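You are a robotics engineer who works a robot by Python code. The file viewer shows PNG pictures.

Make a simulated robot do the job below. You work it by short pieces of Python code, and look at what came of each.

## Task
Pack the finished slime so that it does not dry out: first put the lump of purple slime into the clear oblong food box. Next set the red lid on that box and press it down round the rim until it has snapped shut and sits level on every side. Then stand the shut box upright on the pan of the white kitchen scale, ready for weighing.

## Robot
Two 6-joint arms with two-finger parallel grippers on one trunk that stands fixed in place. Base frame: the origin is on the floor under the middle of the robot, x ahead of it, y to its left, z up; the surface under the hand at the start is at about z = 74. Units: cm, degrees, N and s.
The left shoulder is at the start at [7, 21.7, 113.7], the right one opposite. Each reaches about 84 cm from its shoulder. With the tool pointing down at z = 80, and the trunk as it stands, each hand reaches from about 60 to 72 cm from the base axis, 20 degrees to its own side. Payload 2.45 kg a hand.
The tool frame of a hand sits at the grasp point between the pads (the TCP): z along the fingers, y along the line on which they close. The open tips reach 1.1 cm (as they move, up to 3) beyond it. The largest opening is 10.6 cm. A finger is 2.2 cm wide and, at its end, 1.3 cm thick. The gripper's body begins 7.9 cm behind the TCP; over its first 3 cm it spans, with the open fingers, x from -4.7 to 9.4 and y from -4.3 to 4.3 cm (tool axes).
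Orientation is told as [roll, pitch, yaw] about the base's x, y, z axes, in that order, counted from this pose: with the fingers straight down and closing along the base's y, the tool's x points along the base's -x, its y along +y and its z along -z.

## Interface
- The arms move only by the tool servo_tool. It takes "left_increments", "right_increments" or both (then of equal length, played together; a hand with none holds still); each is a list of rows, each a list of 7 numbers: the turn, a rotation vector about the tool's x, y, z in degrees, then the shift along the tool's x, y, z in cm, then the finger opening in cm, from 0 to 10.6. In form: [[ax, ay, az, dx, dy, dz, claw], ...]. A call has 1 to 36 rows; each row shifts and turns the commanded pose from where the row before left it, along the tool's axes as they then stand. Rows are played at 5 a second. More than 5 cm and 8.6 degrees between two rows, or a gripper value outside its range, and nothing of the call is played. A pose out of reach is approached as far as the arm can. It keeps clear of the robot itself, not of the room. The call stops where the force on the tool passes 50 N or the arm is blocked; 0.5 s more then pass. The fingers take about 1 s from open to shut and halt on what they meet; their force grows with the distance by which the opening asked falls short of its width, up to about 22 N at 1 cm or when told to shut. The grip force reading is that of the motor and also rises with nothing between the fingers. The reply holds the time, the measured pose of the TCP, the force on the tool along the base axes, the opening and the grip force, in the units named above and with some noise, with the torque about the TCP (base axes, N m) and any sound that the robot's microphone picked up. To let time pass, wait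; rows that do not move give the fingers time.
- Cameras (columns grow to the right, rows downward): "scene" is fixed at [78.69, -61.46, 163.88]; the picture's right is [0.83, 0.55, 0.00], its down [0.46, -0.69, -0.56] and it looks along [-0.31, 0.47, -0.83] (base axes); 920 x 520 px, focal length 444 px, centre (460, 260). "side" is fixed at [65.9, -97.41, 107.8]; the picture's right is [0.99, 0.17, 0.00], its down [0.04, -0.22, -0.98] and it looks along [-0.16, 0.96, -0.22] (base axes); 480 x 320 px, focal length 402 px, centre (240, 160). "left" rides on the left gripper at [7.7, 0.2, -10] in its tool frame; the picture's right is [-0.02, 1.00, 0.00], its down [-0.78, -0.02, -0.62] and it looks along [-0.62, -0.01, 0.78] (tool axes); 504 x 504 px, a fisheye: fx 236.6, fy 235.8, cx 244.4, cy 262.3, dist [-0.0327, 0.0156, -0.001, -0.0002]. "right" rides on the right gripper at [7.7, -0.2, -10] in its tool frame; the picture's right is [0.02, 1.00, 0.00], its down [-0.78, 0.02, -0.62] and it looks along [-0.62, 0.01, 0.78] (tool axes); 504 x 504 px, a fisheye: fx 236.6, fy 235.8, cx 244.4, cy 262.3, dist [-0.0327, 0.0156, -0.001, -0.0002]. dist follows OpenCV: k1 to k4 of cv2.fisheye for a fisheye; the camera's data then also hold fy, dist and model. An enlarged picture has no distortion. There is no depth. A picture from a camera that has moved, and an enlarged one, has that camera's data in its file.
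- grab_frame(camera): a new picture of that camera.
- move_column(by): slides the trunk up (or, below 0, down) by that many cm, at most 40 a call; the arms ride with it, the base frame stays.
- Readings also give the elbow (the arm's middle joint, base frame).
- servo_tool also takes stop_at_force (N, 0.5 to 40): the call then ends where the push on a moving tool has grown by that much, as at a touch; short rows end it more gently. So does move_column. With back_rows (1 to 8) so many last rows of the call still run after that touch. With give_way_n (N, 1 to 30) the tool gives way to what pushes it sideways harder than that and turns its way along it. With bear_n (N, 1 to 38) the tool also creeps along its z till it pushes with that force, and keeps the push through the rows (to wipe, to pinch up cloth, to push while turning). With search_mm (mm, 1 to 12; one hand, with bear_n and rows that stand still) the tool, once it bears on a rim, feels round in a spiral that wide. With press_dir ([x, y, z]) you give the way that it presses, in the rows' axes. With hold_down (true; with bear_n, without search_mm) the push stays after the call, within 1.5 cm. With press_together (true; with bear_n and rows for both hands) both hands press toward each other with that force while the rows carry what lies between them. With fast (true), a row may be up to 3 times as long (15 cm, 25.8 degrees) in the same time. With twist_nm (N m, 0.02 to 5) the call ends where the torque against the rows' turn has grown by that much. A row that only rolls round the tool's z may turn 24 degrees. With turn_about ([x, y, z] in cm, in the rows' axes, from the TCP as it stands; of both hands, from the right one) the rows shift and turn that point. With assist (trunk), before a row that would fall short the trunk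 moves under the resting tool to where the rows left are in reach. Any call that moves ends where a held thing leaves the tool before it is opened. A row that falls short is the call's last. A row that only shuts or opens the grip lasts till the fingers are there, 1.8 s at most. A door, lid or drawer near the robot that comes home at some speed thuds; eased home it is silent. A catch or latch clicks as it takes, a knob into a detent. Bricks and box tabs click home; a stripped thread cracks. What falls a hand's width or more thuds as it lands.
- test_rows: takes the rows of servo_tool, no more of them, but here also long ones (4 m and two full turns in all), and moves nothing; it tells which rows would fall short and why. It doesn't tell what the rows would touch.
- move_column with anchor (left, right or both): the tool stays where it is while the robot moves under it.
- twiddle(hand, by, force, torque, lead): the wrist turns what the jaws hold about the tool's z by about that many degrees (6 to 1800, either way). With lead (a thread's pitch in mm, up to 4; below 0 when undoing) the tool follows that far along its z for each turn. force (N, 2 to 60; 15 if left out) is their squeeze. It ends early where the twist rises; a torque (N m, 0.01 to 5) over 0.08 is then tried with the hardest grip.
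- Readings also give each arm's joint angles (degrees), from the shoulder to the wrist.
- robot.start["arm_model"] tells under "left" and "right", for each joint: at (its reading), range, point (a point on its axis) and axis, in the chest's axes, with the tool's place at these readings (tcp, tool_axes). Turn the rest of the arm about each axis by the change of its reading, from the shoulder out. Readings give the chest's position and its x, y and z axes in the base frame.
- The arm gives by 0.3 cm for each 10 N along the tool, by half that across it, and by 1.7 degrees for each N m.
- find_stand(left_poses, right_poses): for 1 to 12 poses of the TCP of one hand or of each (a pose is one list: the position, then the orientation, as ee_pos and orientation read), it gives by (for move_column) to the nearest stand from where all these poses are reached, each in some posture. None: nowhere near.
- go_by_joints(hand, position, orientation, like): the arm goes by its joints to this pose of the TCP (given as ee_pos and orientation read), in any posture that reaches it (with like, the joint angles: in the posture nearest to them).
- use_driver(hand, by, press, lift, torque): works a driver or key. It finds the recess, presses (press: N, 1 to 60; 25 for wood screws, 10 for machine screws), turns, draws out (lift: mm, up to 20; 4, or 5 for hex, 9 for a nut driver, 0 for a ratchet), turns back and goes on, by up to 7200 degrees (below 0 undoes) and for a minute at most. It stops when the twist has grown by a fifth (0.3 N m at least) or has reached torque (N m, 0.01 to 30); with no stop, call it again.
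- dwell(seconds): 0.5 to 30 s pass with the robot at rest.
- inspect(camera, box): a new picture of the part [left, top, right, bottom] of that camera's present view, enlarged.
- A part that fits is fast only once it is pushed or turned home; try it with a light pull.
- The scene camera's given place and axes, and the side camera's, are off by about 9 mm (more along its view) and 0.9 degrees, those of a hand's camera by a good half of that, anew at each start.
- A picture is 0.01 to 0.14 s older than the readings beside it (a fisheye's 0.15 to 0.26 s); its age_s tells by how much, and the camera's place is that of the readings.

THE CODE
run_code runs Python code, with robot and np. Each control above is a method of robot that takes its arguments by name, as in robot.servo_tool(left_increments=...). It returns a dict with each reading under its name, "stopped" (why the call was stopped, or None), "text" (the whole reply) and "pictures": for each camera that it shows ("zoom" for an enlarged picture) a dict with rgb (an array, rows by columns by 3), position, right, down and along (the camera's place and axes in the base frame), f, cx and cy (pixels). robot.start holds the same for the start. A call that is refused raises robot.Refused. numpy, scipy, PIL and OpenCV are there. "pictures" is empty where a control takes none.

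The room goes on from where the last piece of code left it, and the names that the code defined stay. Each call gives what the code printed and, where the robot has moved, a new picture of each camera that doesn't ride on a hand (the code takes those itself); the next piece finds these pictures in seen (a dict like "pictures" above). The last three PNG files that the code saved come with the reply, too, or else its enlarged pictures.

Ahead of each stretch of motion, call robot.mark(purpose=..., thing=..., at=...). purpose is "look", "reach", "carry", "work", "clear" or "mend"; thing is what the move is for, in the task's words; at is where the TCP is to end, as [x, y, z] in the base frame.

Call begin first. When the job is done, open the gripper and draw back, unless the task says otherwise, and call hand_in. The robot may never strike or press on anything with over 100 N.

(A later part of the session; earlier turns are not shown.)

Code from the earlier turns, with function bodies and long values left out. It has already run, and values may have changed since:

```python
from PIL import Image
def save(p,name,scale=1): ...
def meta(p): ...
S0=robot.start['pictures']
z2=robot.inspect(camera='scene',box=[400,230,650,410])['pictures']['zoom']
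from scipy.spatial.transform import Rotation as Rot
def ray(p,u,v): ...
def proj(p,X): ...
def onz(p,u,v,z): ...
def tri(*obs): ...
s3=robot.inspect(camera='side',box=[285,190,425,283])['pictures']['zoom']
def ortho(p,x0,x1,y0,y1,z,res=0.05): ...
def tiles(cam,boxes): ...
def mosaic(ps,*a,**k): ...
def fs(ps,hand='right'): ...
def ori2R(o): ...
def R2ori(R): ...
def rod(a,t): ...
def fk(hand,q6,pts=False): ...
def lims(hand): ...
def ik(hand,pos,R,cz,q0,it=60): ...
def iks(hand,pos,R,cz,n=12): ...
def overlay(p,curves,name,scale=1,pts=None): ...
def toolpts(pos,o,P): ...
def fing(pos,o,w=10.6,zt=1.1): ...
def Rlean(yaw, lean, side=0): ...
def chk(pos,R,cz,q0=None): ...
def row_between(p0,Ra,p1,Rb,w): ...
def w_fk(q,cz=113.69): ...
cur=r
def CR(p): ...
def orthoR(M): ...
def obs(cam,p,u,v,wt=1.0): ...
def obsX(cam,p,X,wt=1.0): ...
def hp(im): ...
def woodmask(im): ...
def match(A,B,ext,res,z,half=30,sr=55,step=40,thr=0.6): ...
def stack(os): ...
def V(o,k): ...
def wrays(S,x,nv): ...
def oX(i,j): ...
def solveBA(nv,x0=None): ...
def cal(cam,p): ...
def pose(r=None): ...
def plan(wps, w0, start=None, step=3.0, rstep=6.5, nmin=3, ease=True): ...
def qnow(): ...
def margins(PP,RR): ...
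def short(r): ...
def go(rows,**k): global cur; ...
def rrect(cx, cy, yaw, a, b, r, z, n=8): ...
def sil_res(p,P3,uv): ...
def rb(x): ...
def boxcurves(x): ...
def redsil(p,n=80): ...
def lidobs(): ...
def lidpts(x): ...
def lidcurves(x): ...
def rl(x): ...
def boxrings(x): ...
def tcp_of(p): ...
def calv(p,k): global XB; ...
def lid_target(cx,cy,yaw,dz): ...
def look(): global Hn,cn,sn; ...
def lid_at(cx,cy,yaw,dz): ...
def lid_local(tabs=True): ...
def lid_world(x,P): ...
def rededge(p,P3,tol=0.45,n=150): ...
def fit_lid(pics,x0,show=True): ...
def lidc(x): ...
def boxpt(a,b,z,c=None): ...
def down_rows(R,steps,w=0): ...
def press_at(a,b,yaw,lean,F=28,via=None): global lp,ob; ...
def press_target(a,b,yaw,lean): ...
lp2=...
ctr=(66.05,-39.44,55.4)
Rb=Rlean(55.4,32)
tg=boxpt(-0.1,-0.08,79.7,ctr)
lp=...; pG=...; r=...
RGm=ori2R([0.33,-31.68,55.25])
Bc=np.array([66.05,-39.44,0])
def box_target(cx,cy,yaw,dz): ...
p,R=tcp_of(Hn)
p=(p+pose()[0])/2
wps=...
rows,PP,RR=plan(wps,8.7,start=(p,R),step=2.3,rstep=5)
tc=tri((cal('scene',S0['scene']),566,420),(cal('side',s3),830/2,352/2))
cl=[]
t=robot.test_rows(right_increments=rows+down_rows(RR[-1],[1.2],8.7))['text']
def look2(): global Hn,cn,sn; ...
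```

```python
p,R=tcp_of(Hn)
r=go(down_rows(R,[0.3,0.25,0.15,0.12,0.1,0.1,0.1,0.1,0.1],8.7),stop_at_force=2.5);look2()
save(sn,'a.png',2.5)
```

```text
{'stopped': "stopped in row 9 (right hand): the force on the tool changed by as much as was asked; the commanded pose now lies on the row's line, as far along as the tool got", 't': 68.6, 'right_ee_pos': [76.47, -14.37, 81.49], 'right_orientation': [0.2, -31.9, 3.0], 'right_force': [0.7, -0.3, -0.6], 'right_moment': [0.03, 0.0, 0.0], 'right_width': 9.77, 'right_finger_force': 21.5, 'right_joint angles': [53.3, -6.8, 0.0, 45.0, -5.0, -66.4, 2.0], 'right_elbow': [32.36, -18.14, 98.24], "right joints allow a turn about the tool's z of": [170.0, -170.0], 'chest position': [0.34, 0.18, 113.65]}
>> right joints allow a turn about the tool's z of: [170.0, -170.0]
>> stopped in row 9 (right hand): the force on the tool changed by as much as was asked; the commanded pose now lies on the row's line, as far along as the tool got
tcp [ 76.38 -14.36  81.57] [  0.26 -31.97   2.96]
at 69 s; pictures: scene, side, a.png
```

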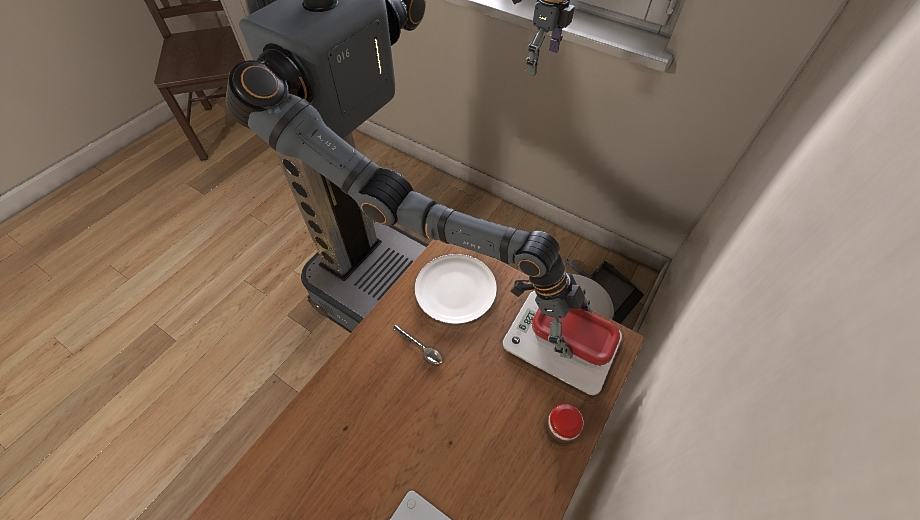

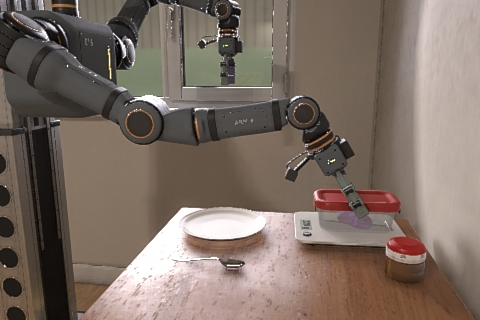

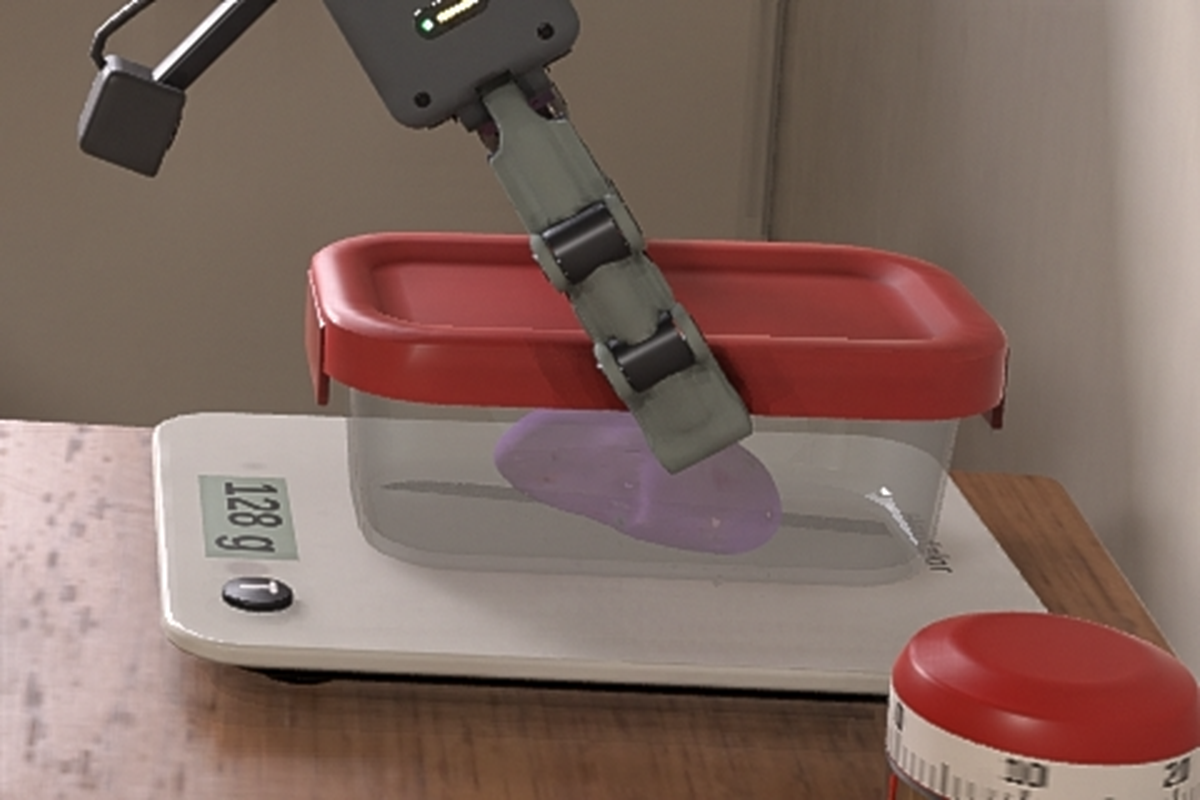

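```python
p,R=tcp_of(Hn);p=(p+pose()[0])/2
rows,PP,RR=plan([(p+[-1.5,-0.08,3.8],R,10.6),([69.5,-16,91],Rlean(3,31),10.6),([63,-20,95],Rlean(3,30),10.6)],10.6,start=(p,R),step=2.6)
rows=[[0,0,0,0,0,0,10.6]]*2+rows
print(len(rows),margins(PP,RR))
t=robot.test_rows(right_increments=rows)['text'];print(t)
if 'every row' in t:
    robot.mark(purpose='clear',thing='shut box',at=[63,-20,95])
    go(rows);look2()
    lp,ob=fit_lid([cal('side',sn),cal('scene',cn)],[76.4,-14.3,82.45,0,0,3])
    save(sn,'a.png',2.5);save(cn,'b.png',1.5)
    hz=robot.inspect(camera='right',box=[160,150,360,350])['pictures']['zoom'];save(hz,'c.png',2)
```

```text
12 ([(16, 0.0), (16, 0.0), (16, 0.0), (15, 0.0), (15, 0.0), (15, 0.0), (16, 0.0), (16, 0.0), (13, 0.0), (10, 0.0), (8, 0.0)], array([  39.,   -2.,   98.,   -1., -107.,   -2.]))
every row is in reach
{'stopped': None, 't': 72.1, 'right_ee_pos': [62.93, -19.91, 94.98], 'right_orientation': [-0.1, -30.3, 3.2], 'right_force': [0.9, -0.5, 0.4], 'right_moment': [0.0, 0.04, 0.01], 'right_width': 10.63, 'right_finger_force': 0.0, 'right_joint angles': [38.3, -2.1, 0.0, 99.2, -0.6, -107.1, -2.6], 'right_elbow': [27.85, -20.77, 92.17], "right joints allow a turn about the tool's z of": [170.0, -170.0], 'chest position': [0.31, 0.11, 113.67]}
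>> right joints allow a turn about the tool's z of: [170.0, -170.0]
tcp [ 63.02 -19.97  94.98] [ -0.15 -30.26   3.18]
lid pose [ 76.35 -14.22  82.41   0.83   0.11   3.3 ] [126, 122] 0.019
at 72 s; pictures: scene, side, a.png, b.png, c.png
```

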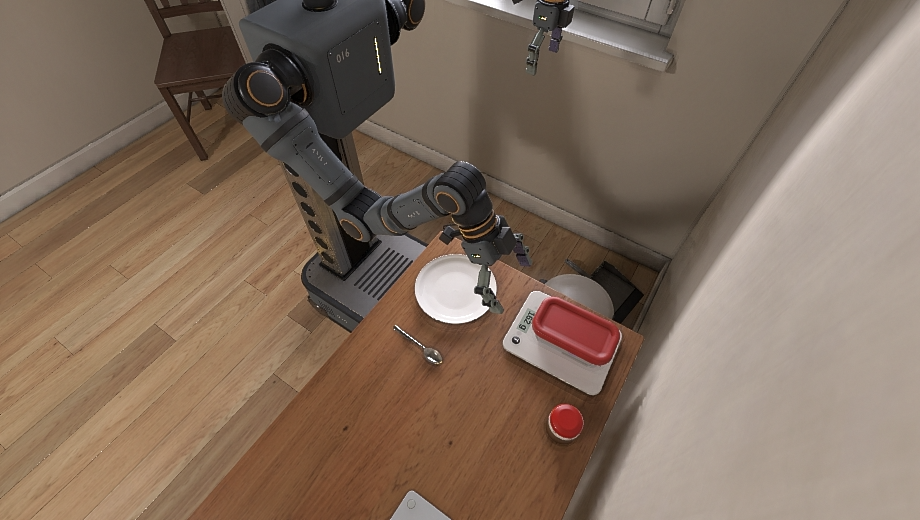

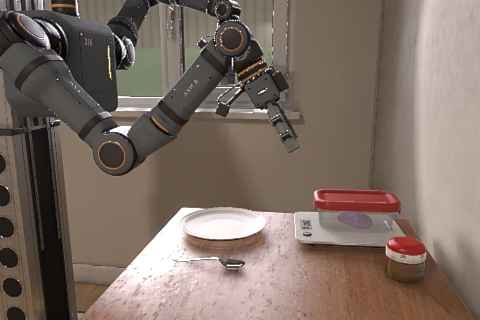

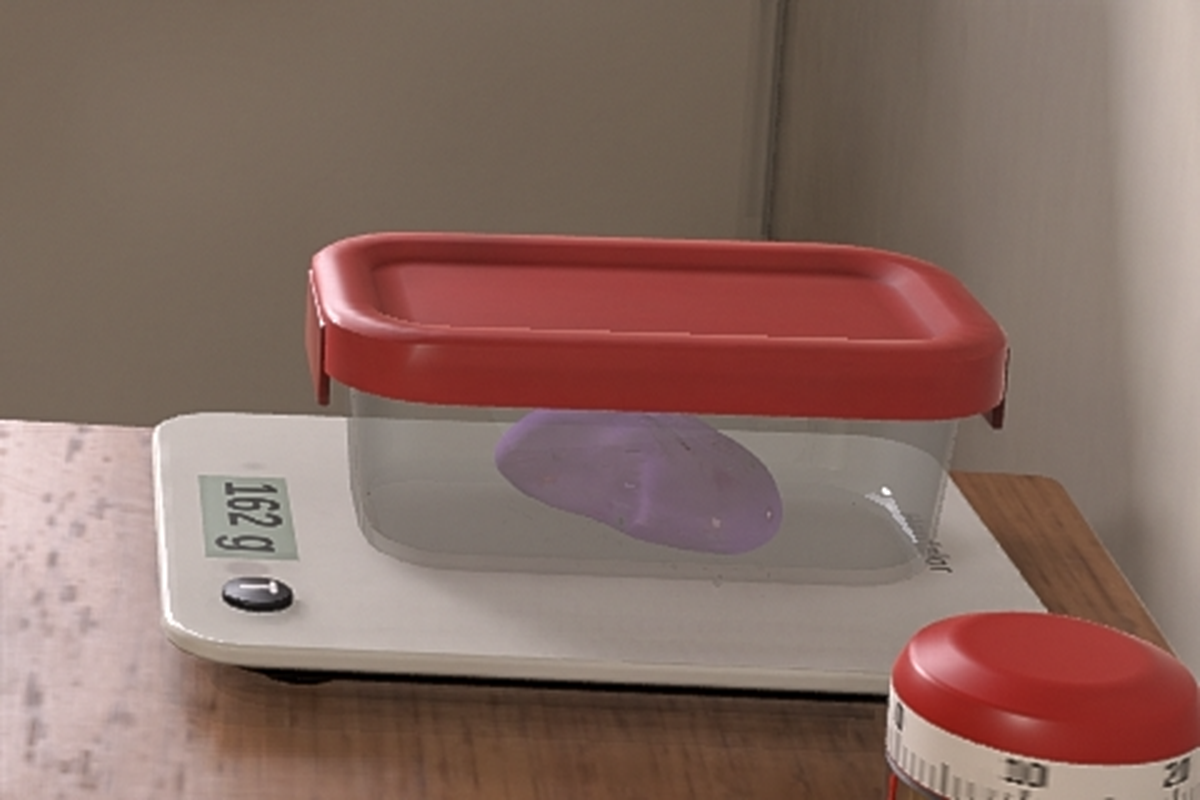

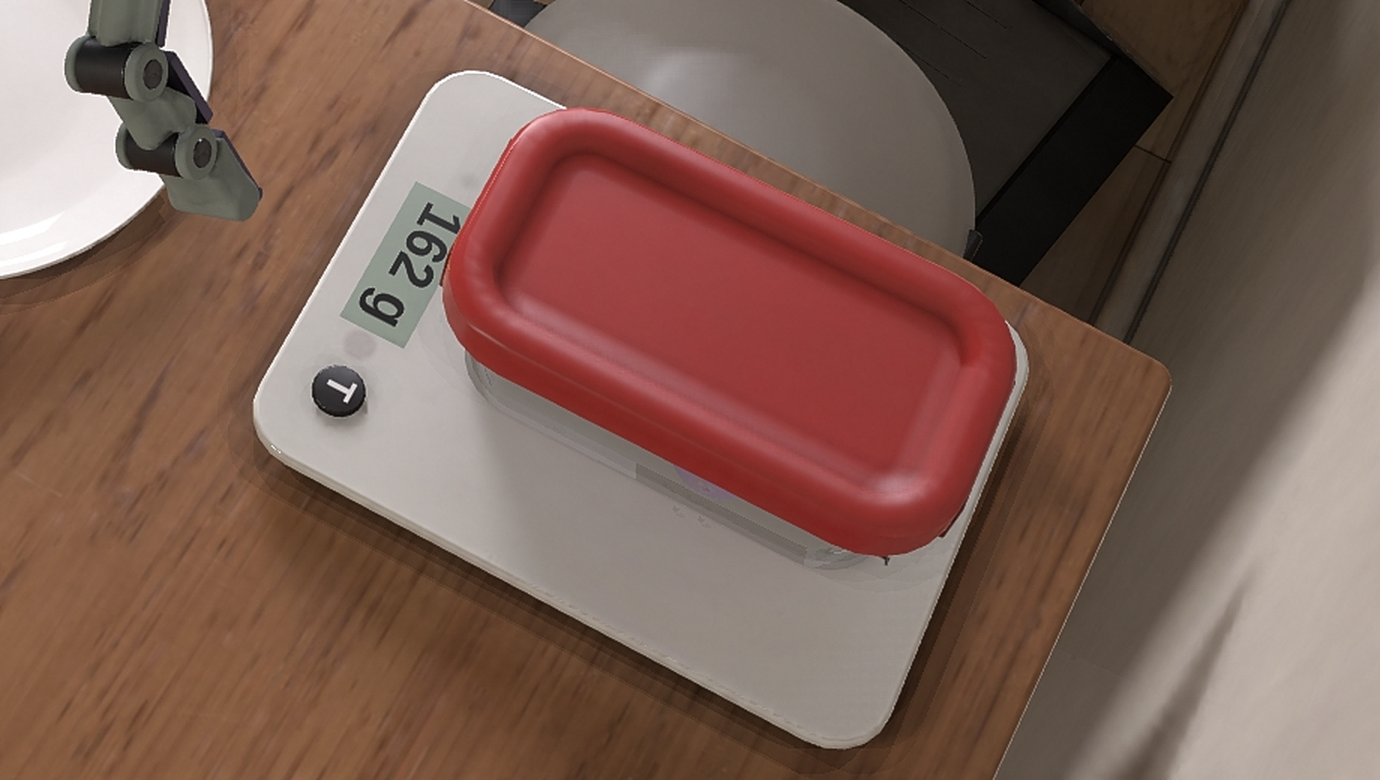

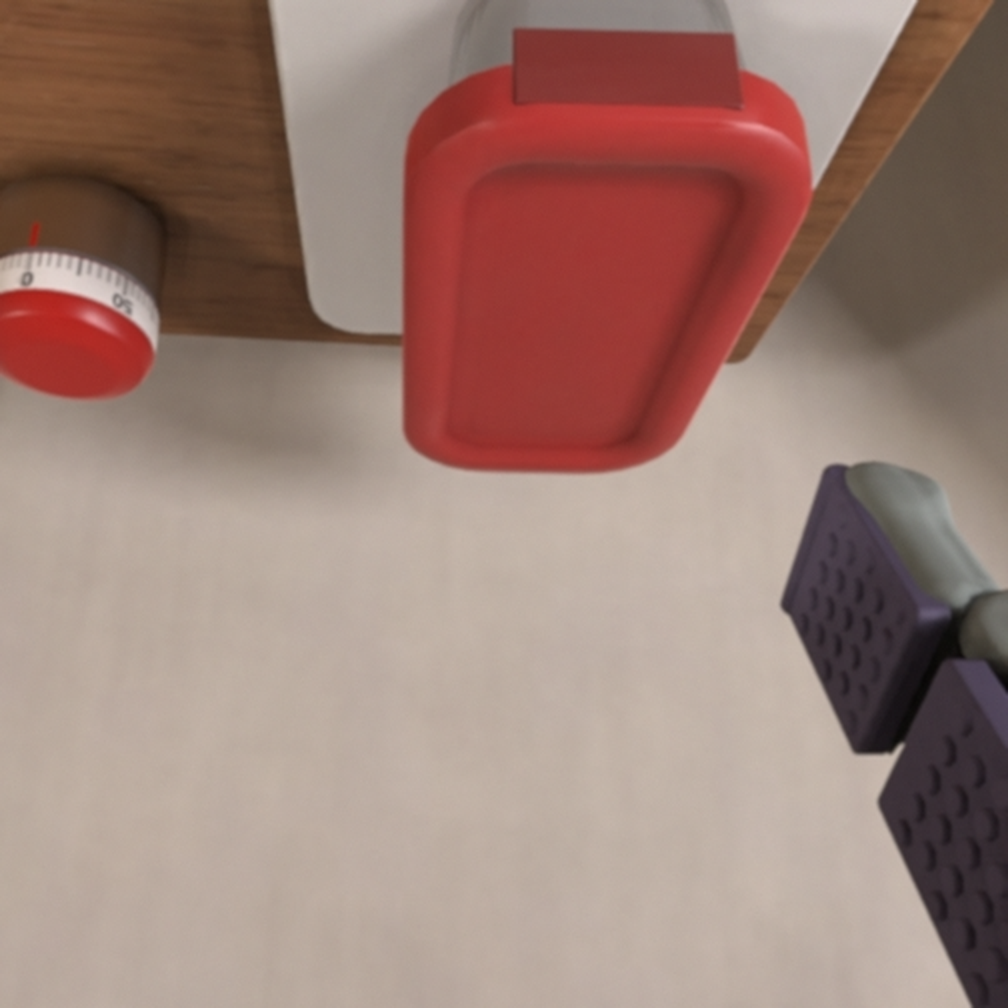

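Request:
hand_in()

```text
Handed in.
```

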